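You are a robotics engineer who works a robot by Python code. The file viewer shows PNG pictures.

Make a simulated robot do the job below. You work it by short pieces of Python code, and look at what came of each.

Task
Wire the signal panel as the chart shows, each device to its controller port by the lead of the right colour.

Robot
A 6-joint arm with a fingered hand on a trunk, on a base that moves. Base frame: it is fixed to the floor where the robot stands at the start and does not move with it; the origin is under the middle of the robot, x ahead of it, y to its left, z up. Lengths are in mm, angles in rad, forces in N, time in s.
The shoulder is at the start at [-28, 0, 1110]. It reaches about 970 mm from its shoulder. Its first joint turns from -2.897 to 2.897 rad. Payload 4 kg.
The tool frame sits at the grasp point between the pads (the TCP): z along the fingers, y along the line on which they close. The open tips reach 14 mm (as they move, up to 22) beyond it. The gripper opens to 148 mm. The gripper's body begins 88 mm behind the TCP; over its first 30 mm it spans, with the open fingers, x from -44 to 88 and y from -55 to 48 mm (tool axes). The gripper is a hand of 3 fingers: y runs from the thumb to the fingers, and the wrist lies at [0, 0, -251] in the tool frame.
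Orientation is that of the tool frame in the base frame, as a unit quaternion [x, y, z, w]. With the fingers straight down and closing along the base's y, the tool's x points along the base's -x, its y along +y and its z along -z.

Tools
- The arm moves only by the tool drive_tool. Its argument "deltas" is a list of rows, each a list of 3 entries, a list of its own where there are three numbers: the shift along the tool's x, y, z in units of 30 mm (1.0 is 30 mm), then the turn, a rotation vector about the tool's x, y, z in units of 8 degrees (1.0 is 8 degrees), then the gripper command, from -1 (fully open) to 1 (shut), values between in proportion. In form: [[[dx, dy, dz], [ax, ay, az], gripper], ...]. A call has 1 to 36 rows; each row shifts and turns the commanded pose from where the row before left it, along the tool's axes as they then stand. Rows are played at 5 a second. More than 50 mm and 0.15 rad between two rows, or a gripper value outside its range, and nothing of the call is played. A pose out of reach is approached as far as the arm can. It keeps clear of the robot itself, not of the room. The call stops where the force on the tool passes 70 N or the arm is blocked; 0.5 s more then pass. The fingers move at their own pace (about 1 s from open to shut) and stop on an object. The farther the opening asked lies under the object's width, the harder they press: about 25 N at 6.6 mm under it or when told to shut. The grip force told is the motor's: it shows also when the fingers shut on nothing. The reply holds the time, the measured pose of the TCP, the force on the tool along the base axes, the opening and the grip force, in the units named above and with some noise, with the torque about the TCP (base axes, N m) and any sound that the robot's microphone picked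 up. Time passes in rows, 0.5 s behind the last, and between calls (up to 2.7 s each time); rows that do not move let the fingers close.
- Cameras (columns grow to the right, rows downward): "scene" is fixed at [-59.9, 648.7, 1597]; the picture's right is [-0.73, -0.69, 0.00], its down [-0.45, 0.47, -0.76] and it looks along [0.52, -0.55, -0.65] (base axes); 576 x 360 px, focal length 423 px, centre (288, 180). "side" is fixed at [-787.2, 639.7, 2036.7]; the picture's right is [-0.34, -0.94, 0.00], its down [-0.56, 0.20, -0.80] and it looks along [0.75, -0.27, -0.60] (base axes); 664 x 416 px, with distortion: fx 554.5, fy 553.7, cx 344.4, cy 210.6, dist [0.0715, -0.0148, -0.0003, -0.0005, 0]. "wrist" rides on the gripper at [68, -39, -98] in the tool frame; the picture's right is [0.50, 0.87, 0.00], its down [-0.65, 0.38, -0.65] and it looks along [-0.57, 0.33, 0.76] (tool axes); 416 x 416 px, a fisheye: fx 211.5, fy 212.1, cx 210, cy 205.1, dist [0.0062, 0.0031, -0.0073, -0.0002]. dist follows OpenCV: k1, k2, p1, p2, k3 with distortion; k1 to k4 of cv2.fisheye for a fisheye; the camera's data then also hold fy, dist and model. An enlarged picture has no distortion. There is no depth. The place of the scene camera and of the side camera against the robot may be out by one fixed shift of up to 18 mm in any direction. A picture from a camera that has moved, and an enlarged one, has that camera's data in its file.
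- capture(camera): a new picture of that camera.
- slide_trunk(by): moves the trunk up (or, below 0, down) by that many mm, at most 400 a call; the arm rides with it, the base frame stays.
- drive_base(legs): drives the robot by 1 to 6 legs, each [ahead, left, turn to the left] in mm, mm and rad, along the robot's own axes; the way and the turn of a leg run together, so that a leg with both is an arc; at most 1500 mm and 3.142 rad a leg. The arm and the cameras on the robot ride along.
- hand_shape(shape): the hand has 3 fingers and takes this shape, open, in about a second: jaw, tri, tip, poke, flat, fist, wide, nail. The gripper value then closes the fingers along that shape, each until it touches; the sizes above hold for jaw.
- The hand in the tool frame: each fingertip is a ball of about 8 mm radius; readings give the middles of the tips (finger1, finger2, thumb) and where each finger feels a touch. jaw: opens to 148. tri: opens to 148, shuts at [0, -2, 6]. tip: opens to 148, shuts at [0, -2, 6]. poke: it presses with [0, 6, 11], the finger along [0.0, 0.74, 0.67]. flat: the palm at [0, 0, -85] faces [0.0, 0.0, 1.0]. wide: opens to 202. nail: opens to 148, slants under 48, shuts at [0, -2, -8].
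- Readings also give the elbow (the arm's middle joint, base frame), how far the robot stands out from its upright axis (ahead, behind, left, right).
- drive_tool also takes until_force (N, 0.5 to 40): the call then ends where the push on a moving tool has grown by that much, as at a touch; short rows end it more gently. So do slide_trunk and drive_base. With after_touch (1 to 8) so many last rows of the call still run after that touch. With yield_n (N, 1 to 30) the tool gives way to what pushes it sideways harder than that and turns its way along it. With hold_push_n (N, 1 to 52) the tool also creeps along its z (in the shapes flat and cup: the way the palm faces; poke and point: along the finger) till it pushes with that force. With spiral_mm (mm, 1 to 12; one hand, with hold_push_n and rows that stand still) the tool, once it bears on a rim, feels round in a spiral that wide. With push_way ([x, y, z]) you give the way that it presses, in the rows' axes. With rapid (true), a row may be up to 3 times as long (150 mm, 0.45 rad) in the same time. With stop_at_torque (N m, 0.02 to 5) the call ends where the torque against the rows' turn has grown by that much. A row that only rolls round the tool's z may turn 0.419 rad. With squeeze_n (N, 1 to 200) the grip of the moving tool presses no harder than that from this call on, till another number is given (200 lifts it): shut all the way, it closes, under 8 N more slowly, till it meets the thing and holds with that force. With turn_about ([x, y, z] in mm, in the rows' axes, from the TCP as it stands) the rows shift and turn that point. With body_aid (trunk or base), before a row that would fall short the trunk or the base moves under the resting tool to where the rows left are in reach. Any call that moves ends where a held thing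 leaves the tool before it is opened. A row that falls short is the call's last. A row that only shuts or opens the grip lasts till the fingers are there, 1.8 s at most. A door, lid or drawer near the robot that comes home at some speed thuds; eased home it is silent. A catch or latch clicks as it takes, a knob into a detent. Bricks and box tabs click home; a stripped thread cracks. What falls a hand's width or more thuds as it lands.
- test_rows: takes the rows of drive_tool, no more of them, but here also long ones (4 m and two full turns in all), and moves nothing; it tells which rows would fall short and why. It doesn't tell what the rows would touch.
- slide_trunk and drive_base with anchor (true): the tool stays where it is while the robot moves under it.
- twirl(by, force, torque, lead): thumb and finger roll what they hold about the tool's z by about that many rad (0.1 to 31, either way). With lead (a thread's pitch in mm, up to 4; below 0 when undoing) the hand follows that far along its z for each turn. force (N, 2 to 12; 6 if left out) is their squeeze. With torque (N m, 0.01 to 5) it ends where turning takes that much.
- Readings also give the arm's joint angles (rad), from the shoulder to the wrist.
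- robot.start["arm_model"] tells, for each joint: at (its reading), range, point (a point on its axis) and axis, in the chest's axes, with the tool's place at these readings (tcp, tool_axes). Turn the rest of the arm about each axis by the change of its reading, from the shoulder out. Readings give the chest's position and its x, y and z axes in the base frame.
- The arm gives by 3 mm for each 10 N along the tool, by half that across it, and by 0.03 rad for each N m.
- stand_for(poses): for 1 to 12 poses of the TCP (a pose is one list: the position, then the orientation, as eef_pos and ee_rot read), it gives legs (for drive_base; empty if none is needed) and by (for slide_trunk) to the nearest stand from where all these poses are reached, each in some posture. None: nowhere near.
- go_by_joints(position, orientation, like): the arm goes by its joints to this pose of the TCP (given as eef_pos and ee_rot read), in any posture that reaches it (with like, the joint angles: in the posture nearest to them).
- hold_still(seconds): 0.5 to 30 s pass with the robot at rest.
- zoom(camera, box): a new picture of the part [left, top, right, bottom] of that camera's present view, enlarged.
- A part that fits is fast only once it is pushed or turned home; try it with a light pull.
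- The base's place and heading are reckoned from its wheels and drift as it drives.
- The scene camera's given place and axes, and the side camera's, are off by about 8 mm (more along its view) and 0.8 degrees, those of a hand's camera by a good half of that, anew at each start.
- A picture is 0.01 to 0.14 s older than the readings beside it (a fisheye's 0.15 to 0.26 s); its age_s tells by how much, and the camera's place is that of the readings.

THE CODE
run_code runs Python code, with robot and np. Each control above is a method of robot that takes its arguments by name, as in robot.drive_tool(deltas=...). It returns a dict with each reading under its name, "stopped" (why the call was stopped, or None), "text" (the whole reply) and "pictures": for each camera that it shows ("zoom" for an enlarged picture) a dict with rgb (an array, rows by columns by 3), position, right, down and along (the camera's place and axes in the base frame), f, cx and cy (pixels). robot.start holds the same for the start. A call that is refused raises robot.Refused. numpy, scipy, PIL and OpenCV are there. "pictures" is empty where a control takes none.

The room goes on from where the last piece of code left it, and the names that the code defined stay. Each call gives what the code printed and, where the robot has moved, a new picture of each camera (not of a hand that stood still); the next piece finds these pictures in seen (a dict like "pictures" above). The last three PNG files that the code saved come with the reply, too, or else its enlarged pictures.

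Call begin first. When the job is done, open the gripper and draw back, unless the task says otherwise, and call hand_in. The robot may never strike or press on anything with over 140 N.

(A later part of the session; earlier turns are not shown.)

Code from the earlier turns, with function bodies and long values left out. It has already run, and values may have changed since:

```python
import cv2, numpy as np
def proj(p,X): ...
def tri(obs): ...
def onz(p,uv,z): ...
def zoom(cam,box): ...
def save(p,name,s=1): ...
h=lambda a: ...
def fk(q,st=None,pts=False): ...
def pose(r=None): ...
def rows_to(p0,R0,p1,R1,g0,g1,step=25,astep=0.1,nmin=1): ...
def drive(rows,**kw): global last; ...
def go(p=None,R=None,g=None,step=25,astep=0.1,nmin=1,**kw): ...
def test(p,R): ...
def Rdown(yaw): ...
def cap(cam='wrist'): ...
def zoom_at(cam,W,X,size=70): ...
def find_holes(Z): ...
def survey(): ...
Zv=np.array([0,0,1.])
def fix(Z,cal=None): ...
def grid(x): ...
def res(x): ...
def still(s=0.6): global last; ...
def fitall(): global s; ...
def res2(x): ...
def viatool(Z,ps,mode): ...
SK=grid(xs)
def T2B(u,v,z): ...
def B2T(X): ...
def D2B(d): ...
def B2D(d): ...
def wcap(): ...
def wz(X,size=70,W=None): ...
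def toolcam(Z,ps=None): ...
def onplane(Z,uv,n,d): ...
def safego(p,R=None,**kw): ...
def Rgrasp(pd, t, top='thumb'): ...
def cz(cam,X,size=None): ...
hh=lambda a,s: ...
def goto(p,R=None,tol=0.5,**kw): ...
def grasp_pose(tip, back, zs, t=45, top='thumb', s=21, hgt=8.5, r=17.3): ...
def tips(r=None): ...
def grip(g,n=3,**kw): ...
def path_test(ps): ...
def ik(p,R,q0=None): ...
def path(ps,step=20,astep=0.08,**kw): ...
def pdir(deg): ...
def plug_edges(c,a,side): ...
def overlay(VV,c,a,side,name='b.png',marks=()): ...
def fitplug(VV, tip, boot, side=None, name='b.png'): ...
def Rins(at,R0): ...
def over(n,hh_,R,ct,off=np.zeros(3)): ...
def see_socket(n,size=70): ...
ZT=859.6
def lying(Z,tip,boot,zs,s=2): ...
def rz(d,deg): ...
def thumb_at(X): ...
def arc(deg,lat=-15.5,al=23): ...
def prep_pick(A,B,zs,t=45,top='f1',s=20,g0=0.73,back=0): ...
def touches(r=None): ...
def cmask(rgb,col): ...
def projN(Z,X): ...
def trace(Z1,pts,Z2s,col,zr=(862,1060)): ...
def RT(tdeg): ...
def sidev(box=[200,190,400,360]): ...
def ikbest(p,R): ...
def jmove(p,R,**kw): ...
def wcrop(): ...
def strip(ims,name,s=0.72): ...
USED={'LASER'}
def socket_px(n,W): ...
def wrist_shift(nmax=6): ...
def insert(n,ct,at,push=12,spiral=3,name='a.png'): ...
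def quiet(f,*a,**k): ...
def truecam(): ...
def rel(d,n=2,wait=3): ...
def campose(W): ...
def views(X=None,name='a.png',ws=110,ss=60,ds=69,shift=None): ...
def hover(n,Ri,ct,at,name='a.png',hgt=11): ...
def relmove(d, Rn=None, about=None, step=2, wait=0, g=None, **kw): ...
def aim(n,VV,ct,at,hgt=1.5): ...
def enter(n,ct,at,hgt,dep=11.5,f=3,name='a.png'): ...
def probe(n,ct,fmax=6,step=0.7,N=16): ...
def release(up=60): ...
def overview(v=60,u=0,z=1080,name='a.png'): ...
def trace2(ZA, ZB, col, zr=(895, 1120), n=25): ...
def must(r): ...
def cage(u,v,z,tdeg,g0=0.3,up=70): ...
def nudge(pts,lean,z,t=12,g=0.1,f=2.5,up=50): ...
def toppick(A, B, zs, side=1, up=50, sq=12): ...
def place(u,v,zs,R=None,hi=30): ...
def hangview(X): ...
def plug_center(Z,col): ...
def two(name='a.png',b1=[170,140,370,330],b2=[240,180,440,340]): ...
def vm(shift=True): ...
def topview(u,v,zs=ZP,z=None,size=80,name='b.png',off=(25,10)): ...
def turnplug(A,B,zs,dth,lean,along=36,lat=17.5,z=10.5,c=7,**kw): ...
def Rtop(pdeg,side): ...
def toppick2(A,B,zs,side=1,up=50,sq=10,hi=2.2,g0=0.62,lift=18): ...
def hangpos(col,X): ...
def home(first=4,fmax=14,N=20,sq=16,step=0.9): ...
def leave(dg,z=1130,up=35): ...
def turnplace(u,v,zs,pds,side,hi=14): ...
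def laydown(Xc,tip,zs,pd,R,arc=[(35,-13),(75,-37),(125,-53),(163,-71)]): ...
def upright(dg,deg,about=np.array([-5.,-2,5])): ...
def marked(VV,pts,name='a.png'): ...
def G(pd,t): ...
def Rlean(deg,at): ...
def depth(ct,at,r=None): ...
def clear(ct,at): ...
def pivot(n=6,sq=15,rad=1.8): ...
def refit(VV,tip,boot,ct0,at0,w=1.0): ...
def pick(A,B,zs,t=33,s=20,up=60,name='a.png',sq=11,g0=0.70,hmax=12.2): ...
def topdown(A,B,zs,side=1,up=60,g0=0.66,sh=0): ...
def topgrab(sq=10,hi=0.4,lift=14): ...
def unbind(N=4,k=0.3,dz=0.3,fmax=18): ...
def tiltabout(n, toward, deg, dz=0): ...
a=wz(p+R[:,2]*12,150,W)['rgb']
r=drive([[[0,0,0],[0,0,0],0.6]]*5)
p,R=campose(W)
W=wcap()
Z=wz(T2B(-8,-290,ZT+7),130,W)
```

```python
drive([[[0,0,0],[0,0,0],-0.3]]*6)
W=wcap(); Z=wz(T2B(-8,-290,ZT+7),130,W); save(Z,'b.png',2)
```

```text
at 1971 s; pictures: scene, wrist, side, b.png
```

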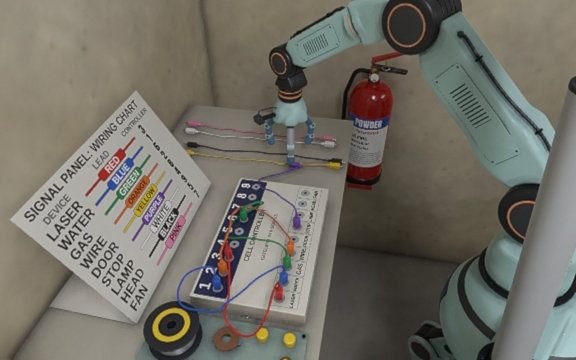

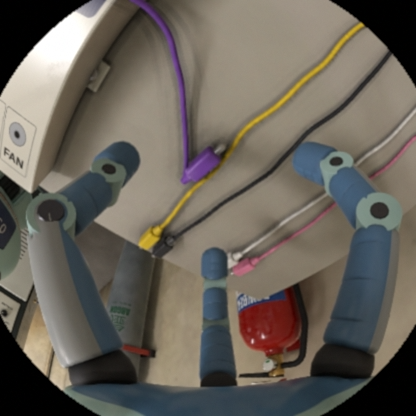

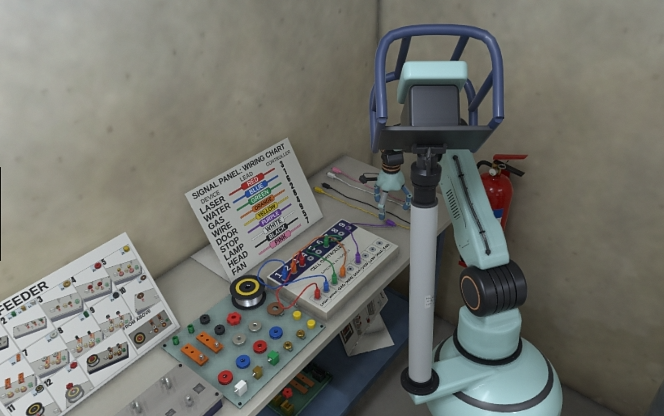

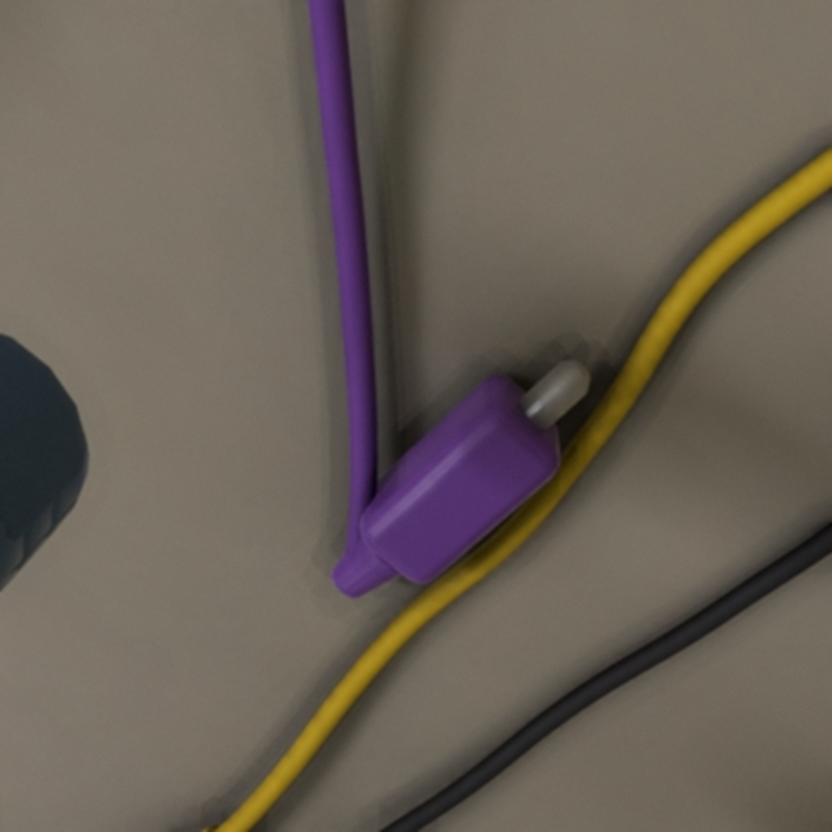

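```python
A,B=lying(Z,(581,369),(345,585),ZT)
for px in ((362,480),(358,350),(345,200)): print(B2T(onz(Z,hh(px,2),ZT+6)))
pd=(A-B)*[1,1,0]; pd/=np.linalg.norm(pd); d0=np.rad2deg(np.arctan2(*B2D(pd)[[1,0]])); R=Rtop(d0,1); y=R[:,1]
pc=(A+B)/2+y*6.0+pd*3.5; pc[2]=ZT+14.5+2
drive([[[0,0,0],[0,0,0],0.5]]*4+[[[0,0,0],[0,0,0],0.65]]*3)
r=safego(pc+Zv*18,R,step=8,until_force=3); still(0.5)
r=go(pc,R,step=1.5,until_force=2.5); print(tips(),touches(),r['wrist_force']); a=wcrop()
save(a,'b.png',2)
```

```text
tip [  15.32 -296.54  866.4 ] boot [ -34.13 -294.63  866.4 ] len 49.5 dir -2.2
[ -18.37 -285.44  865.6 ]
[  -3.24 -272.82  865.6 ]
[  10.93 -259.64  865.6 ]
STOPPED: stopped in row 13: the force on the tool changed by as much as was asked; the commanded pose now lies on the row's line, as far along as the tool got
[[  11.18 -313.09  871.61]
 [ -25.47 -311.1   872.13]
 [  -4.6  -280.36  872.76]] [] [0.0, 0.6, 0.3]
at 1980 s; pictures: scene, wrist, side, b.png
```

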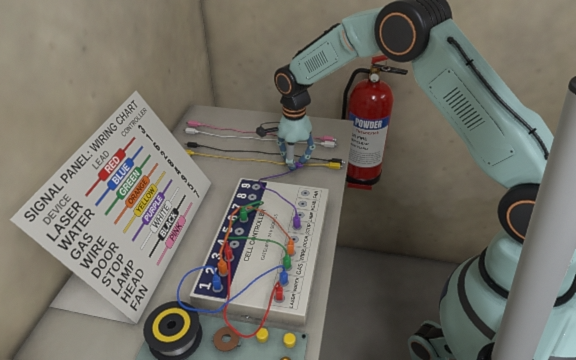

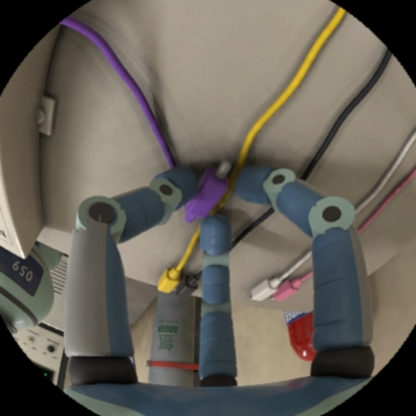

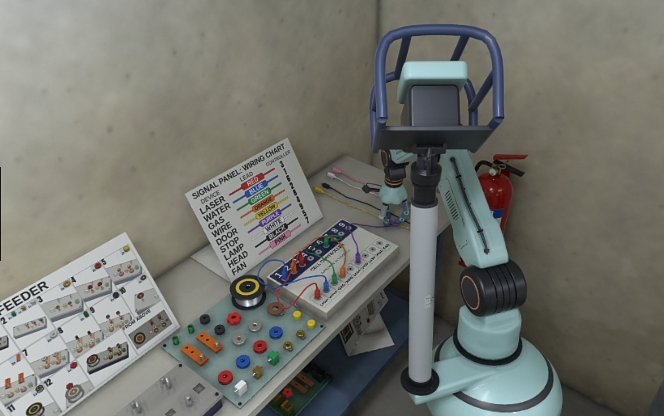

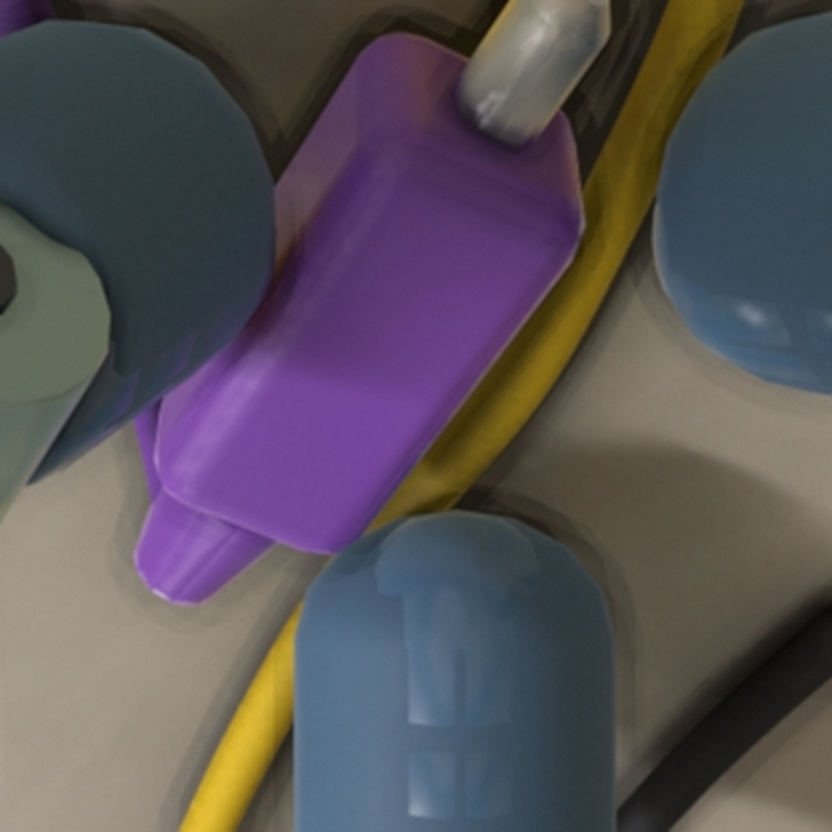

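```python
r=relmove(-Zv*1.5,step=0.8,wait=2); print(tips()[:,2]-ZT,r['mean force'])
a=wcrop()
r=drive([[[0,0,0],[0,0,0],1.0]]*6,squeeze_n=5); print(r['grasp_force'],tips()[:,2]-ZT,touches(),r['mean force']); b=wcrop()
r=relmove(Zv*8,step=2,wait=2,squeeze_n=7); print(r['grasp_force'],r['fingertips'],r.get('touch')); c=wcrop()
strip([a,b,c],'b.png',1.2)
```

```text
[11.67 12.26 12.87] [-0.16, -0.28, 1.81]
4.9 [12.48 13.01 11.61] [array([   3.3, -305.4,  869.1]), array([ -16.2, -304. ,  868.8]), array([  -7., -291.,  871.])] [-0.22, -0.02, 1.85]
7.5 [[7.8, 7.9, 4.1], [-7.2, 8.0, 4.0], [0.0, -17.0, 5.8]] [[8.3, 2.8, 9.0], [-7.8, 3.2, 7.5], [0.5, -10.3, 5.6]]
at 1984 s; pictures: scene, wrist, side, b.png
```

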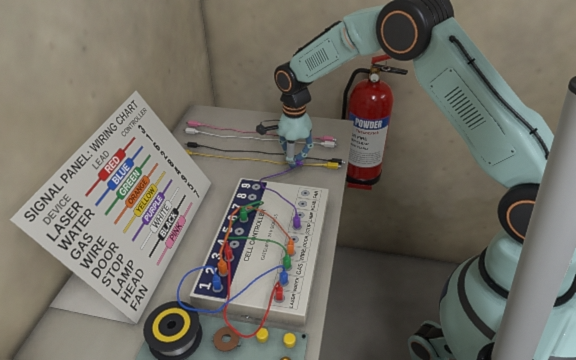

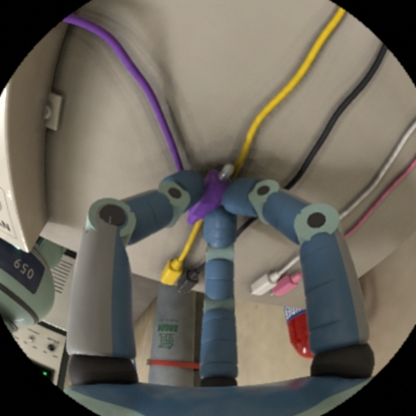

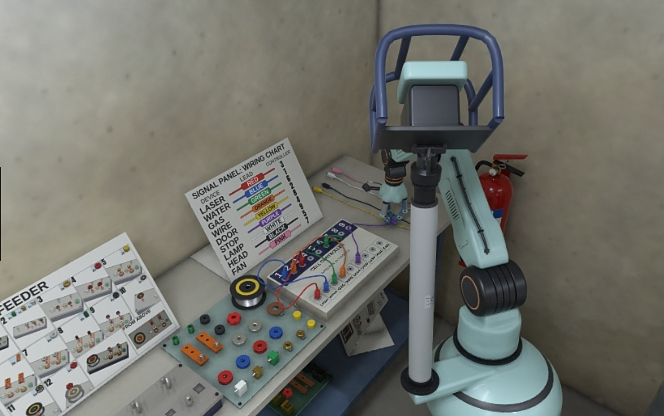

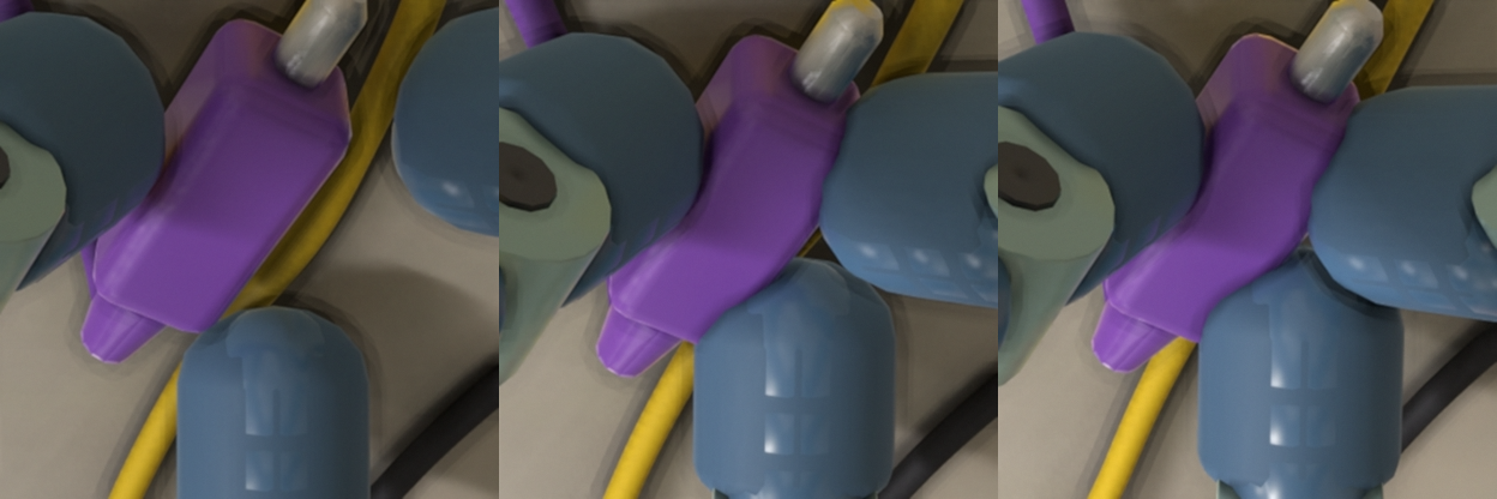

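```python
relmove(Zv*6,step=3,squeeze_n=9)
turnplace(-45,-258,ZT,[-20,-45,-70,-95],1,hi=14)
Z=topview(-45,-258,ZT,z=ZT+140,size=110,off=(40,10))
```

```text
8.7 [[4.0, 4.1, 6.8], [-5.3, 4.6, 6.2], [-0.2, -11.3, 5.6]]
STOPPED: stopped in row 8: the force on the tool changed by as much as was asked; the commanded pose now lies on the row's line, as far along as the tool got
[14.59 14.06 10.55]
at 2006 s; pictures: scene, wrist, side, b.png
```

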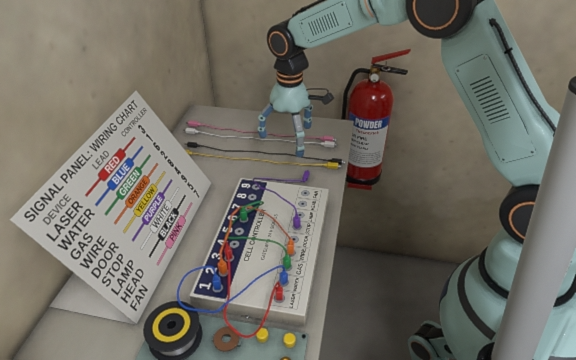

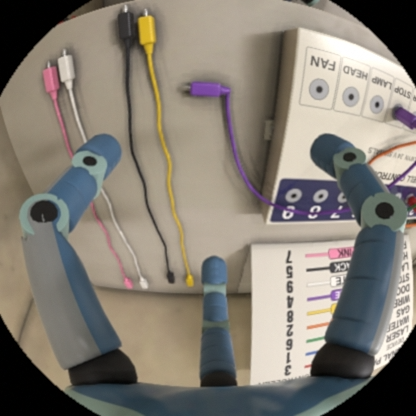

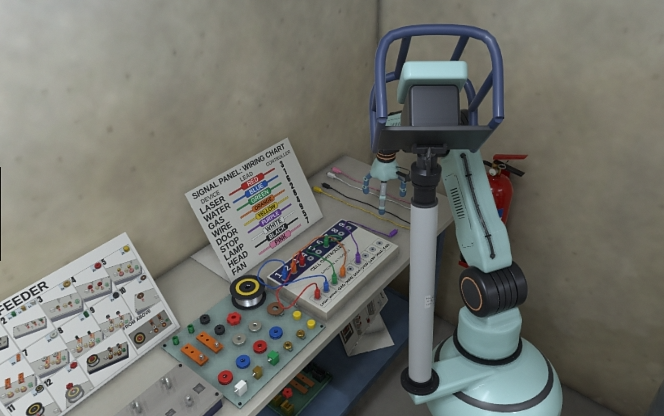

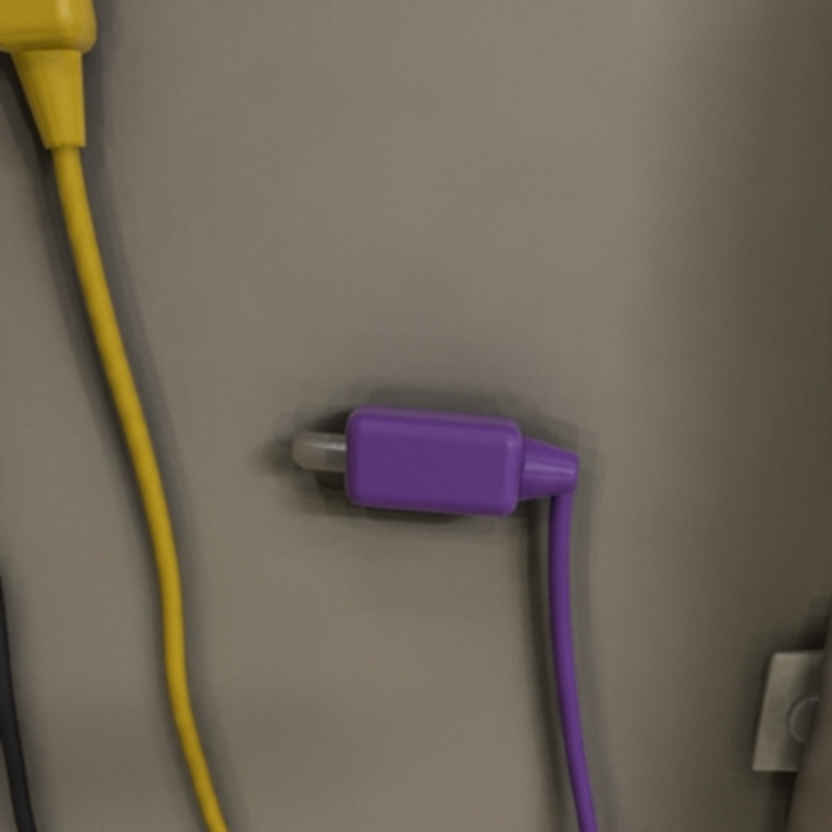

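```python
A,B=lying(Z,(292,451),(578,471),ZT)
TOP='thumb'
pick(A,B,ZT,t=33,s=20.0,sq=11,up=70)
```

```text
tip [ -51.95 -280.54  866.4 ] boot [ -49.11 -230.73  866.4 ] len 49.9 dir -93.3
ik [-0.26  0.57  0.    1.92 -1.1   0.68 -0.88] 0.0
STOPPED: stopped in row 11: the force on the tool changed by as much as was asked; the commanded pose now lies on the row's line, as far along as the tool got
down [ 9.92  9.92 25.51] [None, array([ -39.3, -253.6,  859.6]), None] [0.4, 0.0, 1.5]
pinch 3.2 [np.float64(12.1), np.float64(11.5), np.float64(14.4)]
held 10.3 [[12.4, 7.1, 4.9], [-11.8, 6.0, 6.7], [0.5, -8.0, 4.0]] [[7.7, 5.9, 5.4], [-5.6, 6.1, 5.8], [-0.6, -3.9, 10.0]]
at 2022 s; pictures: scene, wrist, side, a.png
```

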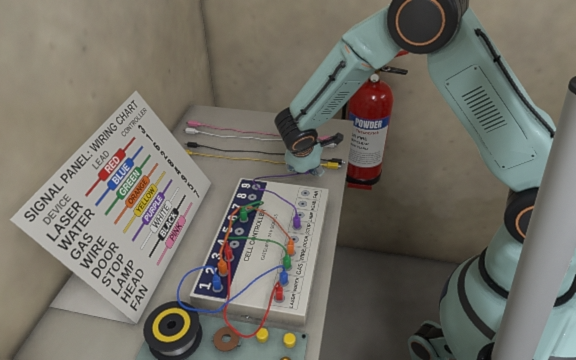

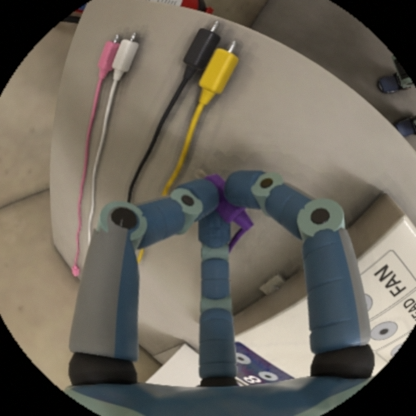

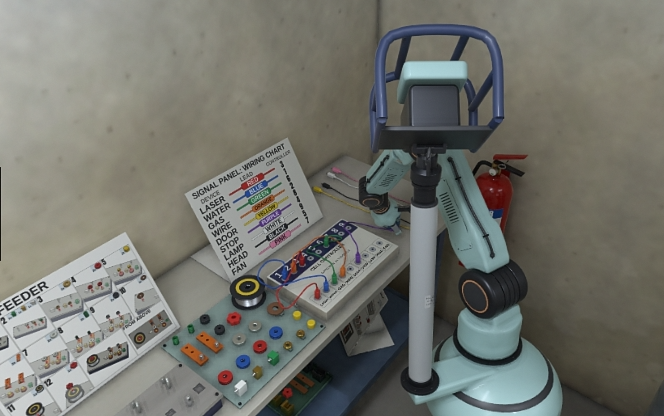

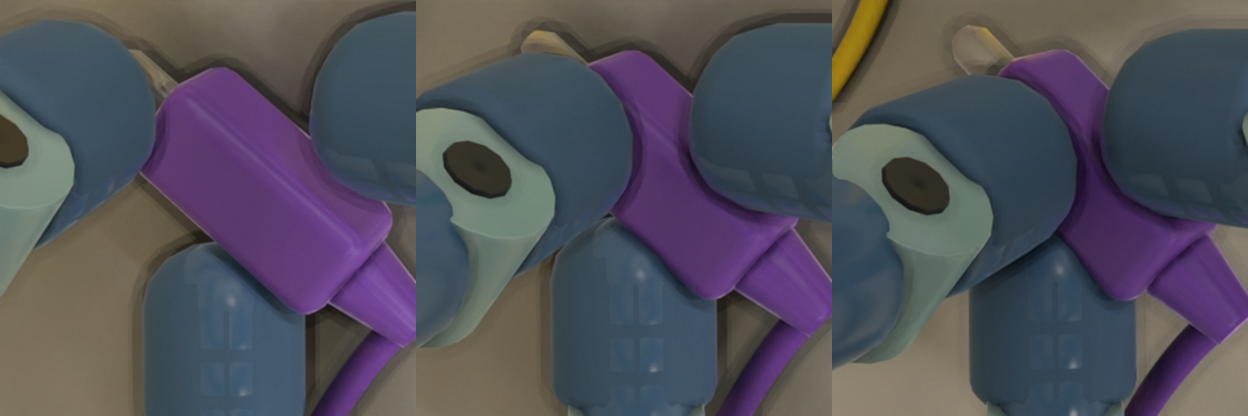

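```python
ps=[(T2B(-40,-250,960),G(-95,25)),(T2B(-10,-180,1080),G(-100,10)),(T2B(15,-60,1150),G(-105,0))]
print(path_test(ps))
r=must(path(ps,step=8,astep=0.06,until_force=4)); print(r['grasp_force'],r.get('touch'),r.get('heard'),r['wrist_force'])
two('a.png',b1=[150,60,400,300],b2=[250,110,470,320])
```

```text
every row is in reach
fingertips at the last pose, as now bent (base frame): [[433.0, 205.0, 1146.0], [457.0, 211.0, 1145.0], [450.0, 194.0, 1147.0]]
11.0 [[8.1, 4.9, 4.8], [-6.2, 4.2, 5.0], [-1.8, -2.9, 7.0]] None [0.6, -0.5, 0.7]
at 2036 s; pictures: scene, wrist, side, a.png
```

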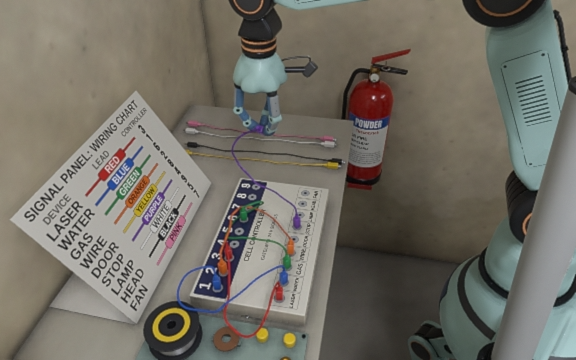

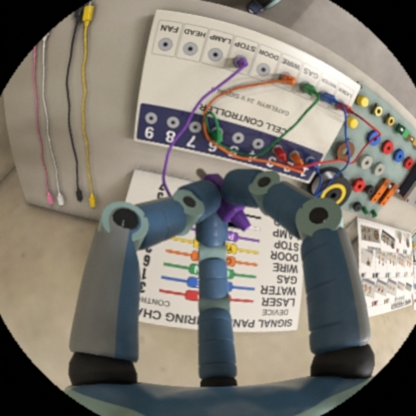

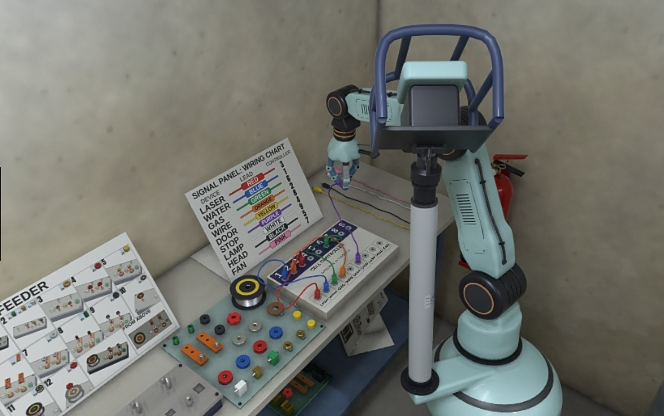

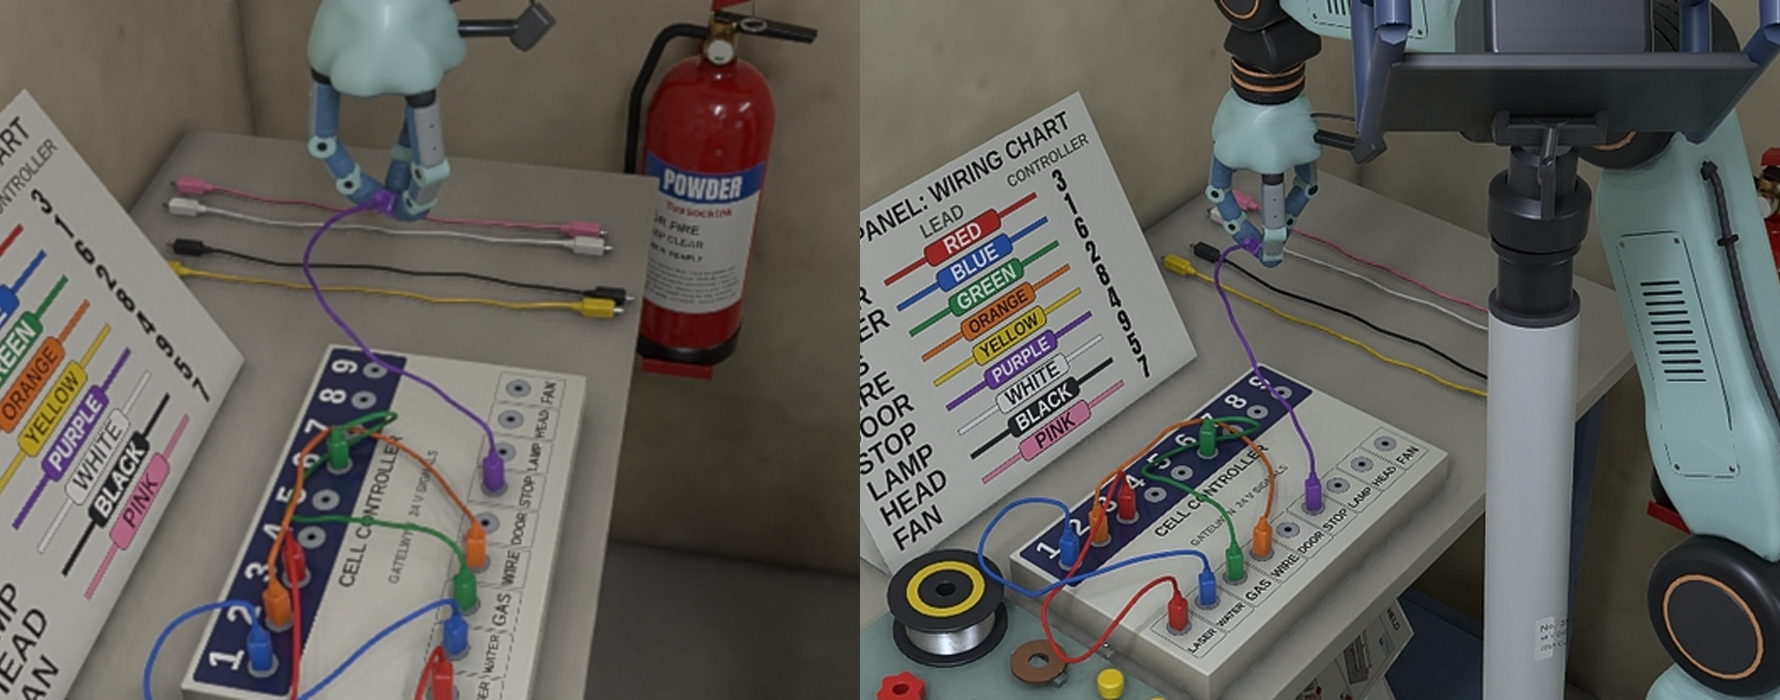

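```python
ps=[(T2B(10,70,1170),G(-110,0)),(T2B(5,170,1140),G(-115,0)),(T2B(10,235,1075),G(-118,0))]
print(path_test(ps))
r=must(path(ps,step=8,astep=0.06,until_force=4)); print(r['grasp_force'],r.get('touch'),r.get('heard'),r['wrist_force'])
two('a.png',b1=[130,100,380,340],b2=[200,140,420,350])
```

```text
every row is in reach
fingertips at the last pose, as now bent (base frame): [[271.0, 453.0, 1070.0], [296.0, 454.0, 1070.0], [285.0, 443.0, 1072.0]]
10.8 [[7.8, 4.1, 4.6], [-6.6, 3.7, 4.7], [-0.8, -2.5, 6.8]] None [0.6, -0.5, 0.6]
at 2050 s; pictures: scene, wrist, side, a.png
```

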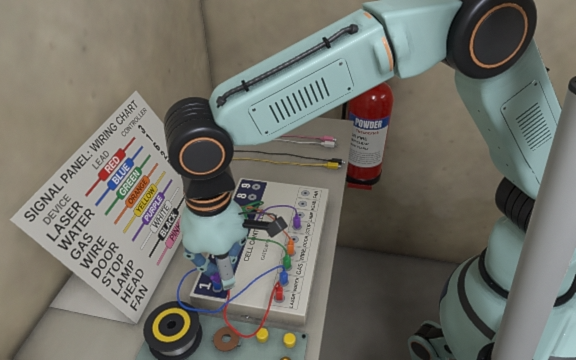

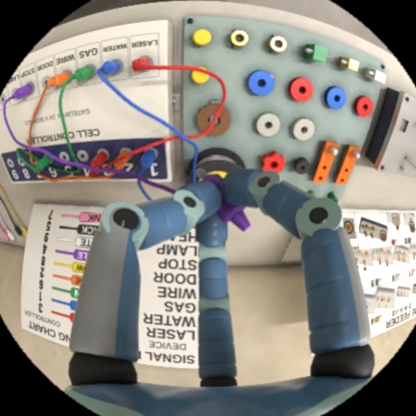

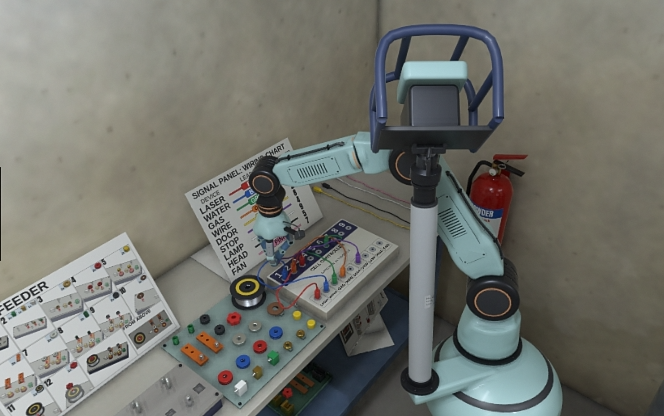

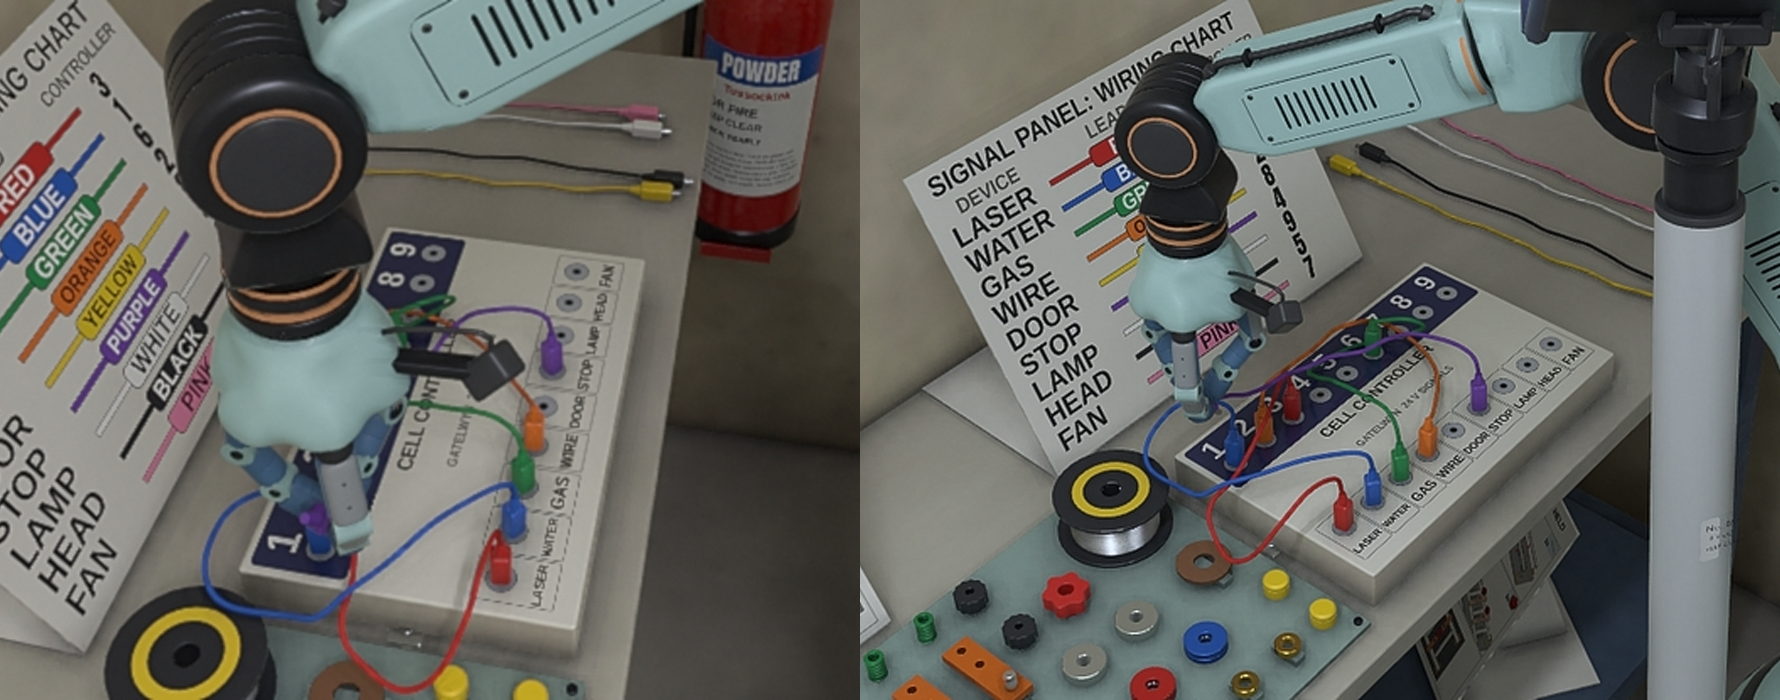

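```python
ps=[(T2B(-10,170,1120),G(-118,0)),(T2B(-10,90,1110),G(-118,0)),(T2B(20,55,1050),G(-118,0)),(T2B(45,45,1010),G(-118,0))]
print(path_test(ps))
r=must(path(ps,step=8,astep=0.06,until_force=4)); print(r['grasp_force'],r.get('touch'),r.get('heard'),r['wrist_force'])
two('b.png',b1=[130,100,380,340],b2=[200,140,420,350])
VV=vm()
```

```text
every row is in reach
fingertips at the last pose, as now bent (base frame): [[402.0, 312.0, 1006.0], [427.0, 313.0, 1006.0], [416.0, 302.0, 1008.0]]
11.4 [[7.1, 4.4, 5.0], [-7.4, 2.8, 5.0], [-0.1, -1.9, 6.3]] None [-0.5, 0.8, -0.3]
wrist shift [-0.02 -0.2   1.95] ['4', '5', '7', '8', '9'] res 2.56
marks [[[309, 190], [117, 507]], [[933, 432], [820, 52]], [[1511, 401], [1512, 124]]]
at 2063 s; pictures: scene, wrist, side, b.png, a.png
```

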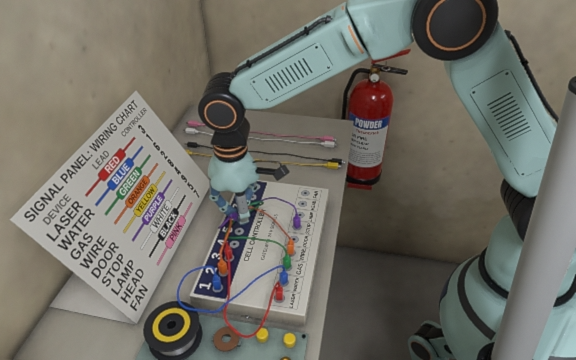

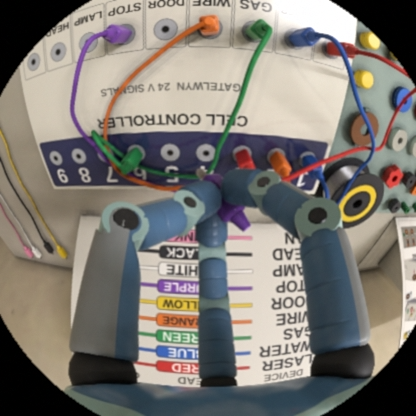

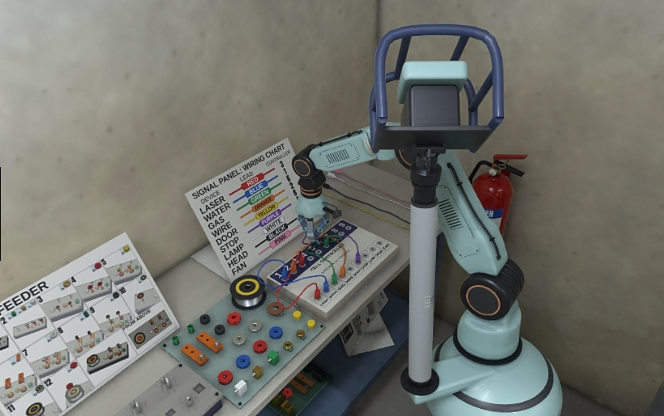

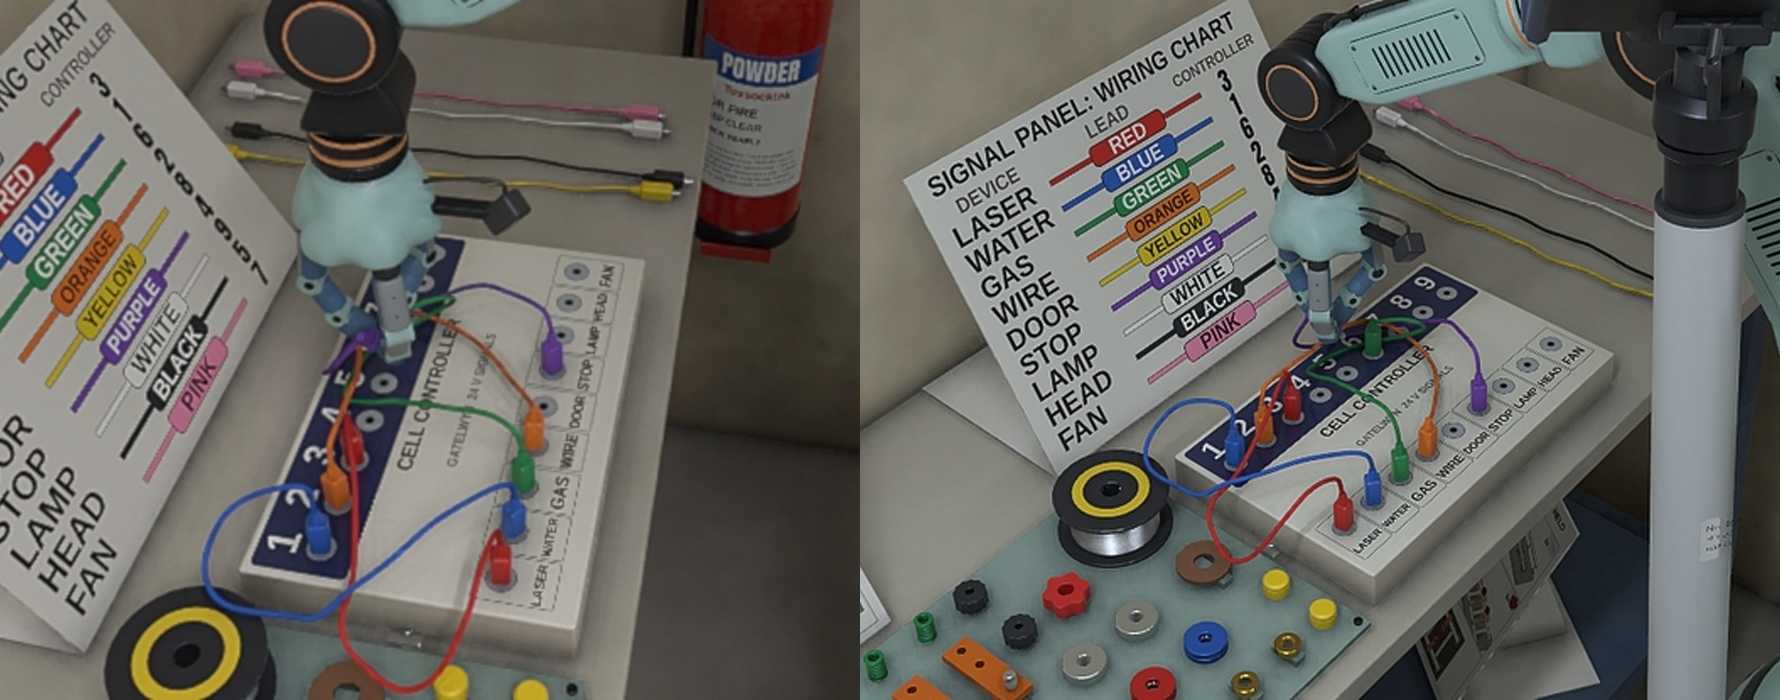

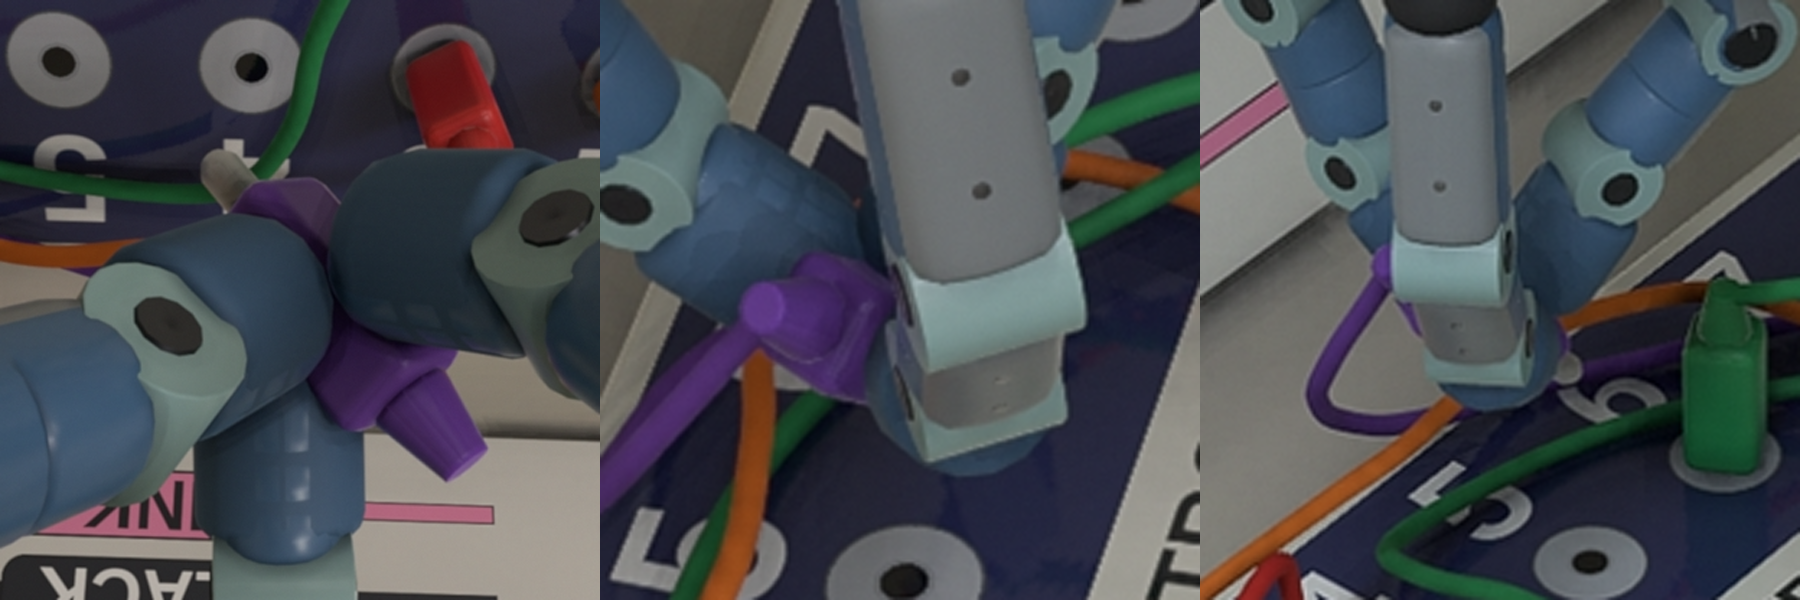

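```python
USED.add('7')  # only keeps the cord-covered hole out of the camera fit
sh=wrist_shift()
VV[0]['position']=VV[0]['position']-D2B([-0.02,-0.2,1.95])+sh
VV[0]['ps']=(VV[0]['ps'][0]-D2B([-0.02,-0.2,1.95])+sh,VV[0]['ps'][1])
ct,at=fitplug(VV,[(221,168),(1570,370)],[(468,463),(764,307),(1384,265)],name=None); clear(ct,at)
n='4'; dg=-120; Ri=G(dg,-24)
print(B2D(Ri@at))
r=must(path([(over(n,50,Ri,ct),Ri)],step=6,astep=0.06,until_force=3))
r=must(path([(over(n,25,Ri,ct)+pdir(-120)*8,Ri)],step=4,until_force=3))
VV=hover(n,Ri,ct,at,hgt=9)
```

```text
wrist shift [ 0.04 -0.13  2.01] ['4', '5', '8', '9'] res 0.17
tip(tool) [  0.79 -11.43  28.67] axis(tool) [ 0.   -0.68  0.73] alpha 42.9 | tip(table) [ 35.16  35.25 982.45] axis [-0.33 -0.6  -0.73] res 0.45
top ball height 16.0 joint 5.3
[-0.16 -0.28 -0.95]
wrist shift [-0.52  1.74 -0.99] ['5', '4'] res 0.02
grip 11.1 [[6.9, 3.8, 4.6], [-6.6, 3.2, 4.8], [-0.1, -0.8, 7.2]] tip-socket [-2.54 -0.49 11.  ] axis [-0.16 -0.28 -0.95]
marks [[[228, 181], [452, 448]], [[939, 409], [812, 237]], [[1523, 392], [1431, 221]]]
at 2068 s; pictures: scene, wrist, side, a.png
```

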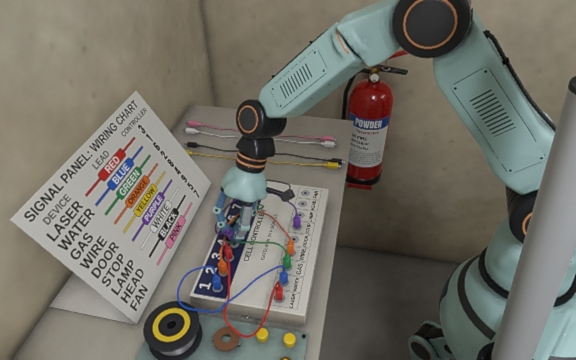

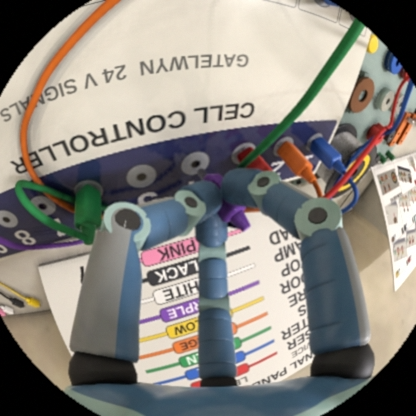

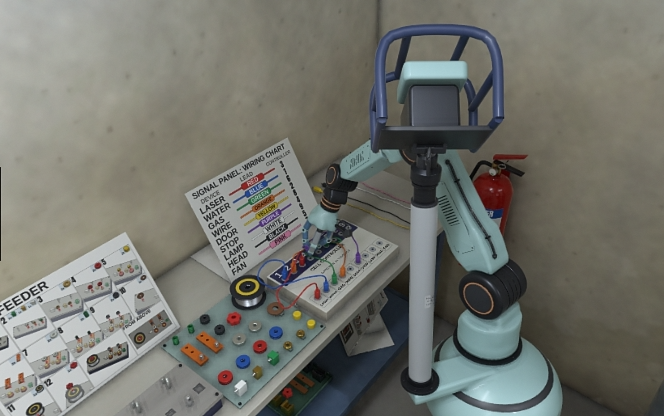

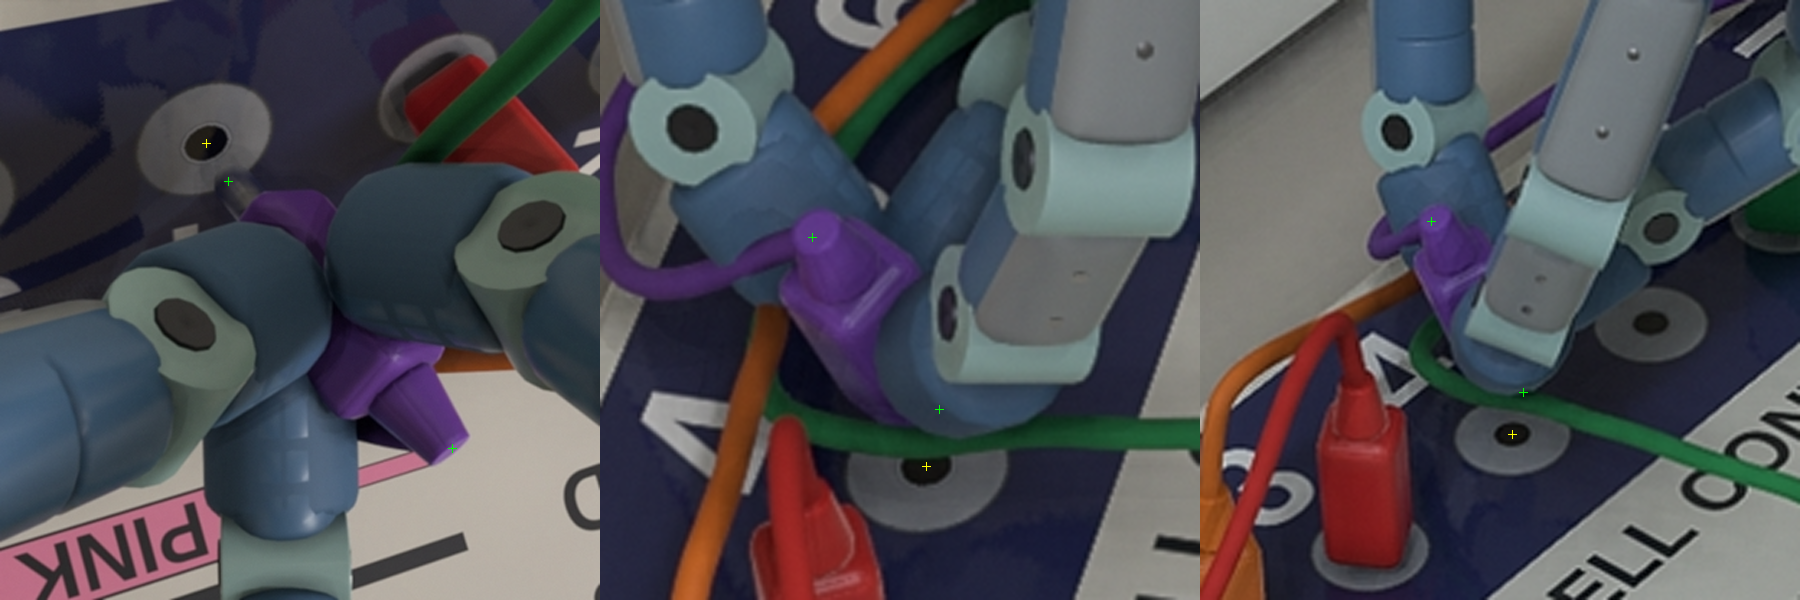

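```python
ct,at=fitplug(VV,[(231,182)],[(450,450),(817,231),(1438,218)],name=None)
def centre(n,VV,ct,hgt=1.5):
    p,R=VV[0]['ps']; d=SK[n]+Zv*(2.5+hgt)-(p+R@ct)
    relmove(d*[1,1,0.4],step=3); relmove(d*[0,0,0.6],step=3,wait=2)
    W=wcap(); W['position']=W['position']+wrist_shift(); p,R=campose(W); e=p+R@ct-SK[n]; print('tip-socket',B2D(e))
    if np.linalg.norm(e[:2])>0.5: relmove(-e*[1,1,0],wait=2)
    return e[2]-2.5
hg=centre(n,VV,ct)
VV=enter(n,ct,at,hg,dep=6,f=2.5)
```

```text
tip(tool) [  0.65 -10.87  29.  ] axis(tool) [-0.01 -0.65  0.76] alpha 40.8 | tip(table) [ 60.77  38.28 910.31] axis [-0.14 -0.26 -0.96] res 0.27
wrist shift [-0.47 -0.02 -0.  ] ['5', '4'] res 0.01
tip-socket [ 0.06 -0.33  4.57]
STOPPED: stopped in row 8: the force on the tool changed by as much as was asked; the commanded pose now lies on the row's line, as far along as the tool got
wrist shift [-0.69  0.37 -0.71] ['5'] res 0.01
tip-socket [ 0.15 -0.14  0.17] force [-0.09  0.49  0.27] None None 10.9 [[7.1, 4.5, 6.3], [-7.8, 2.8, 5.2], [-0.3, -1.5, 6.1]]
at 2073 s; pictures: scene, wrist, side, a.png
```

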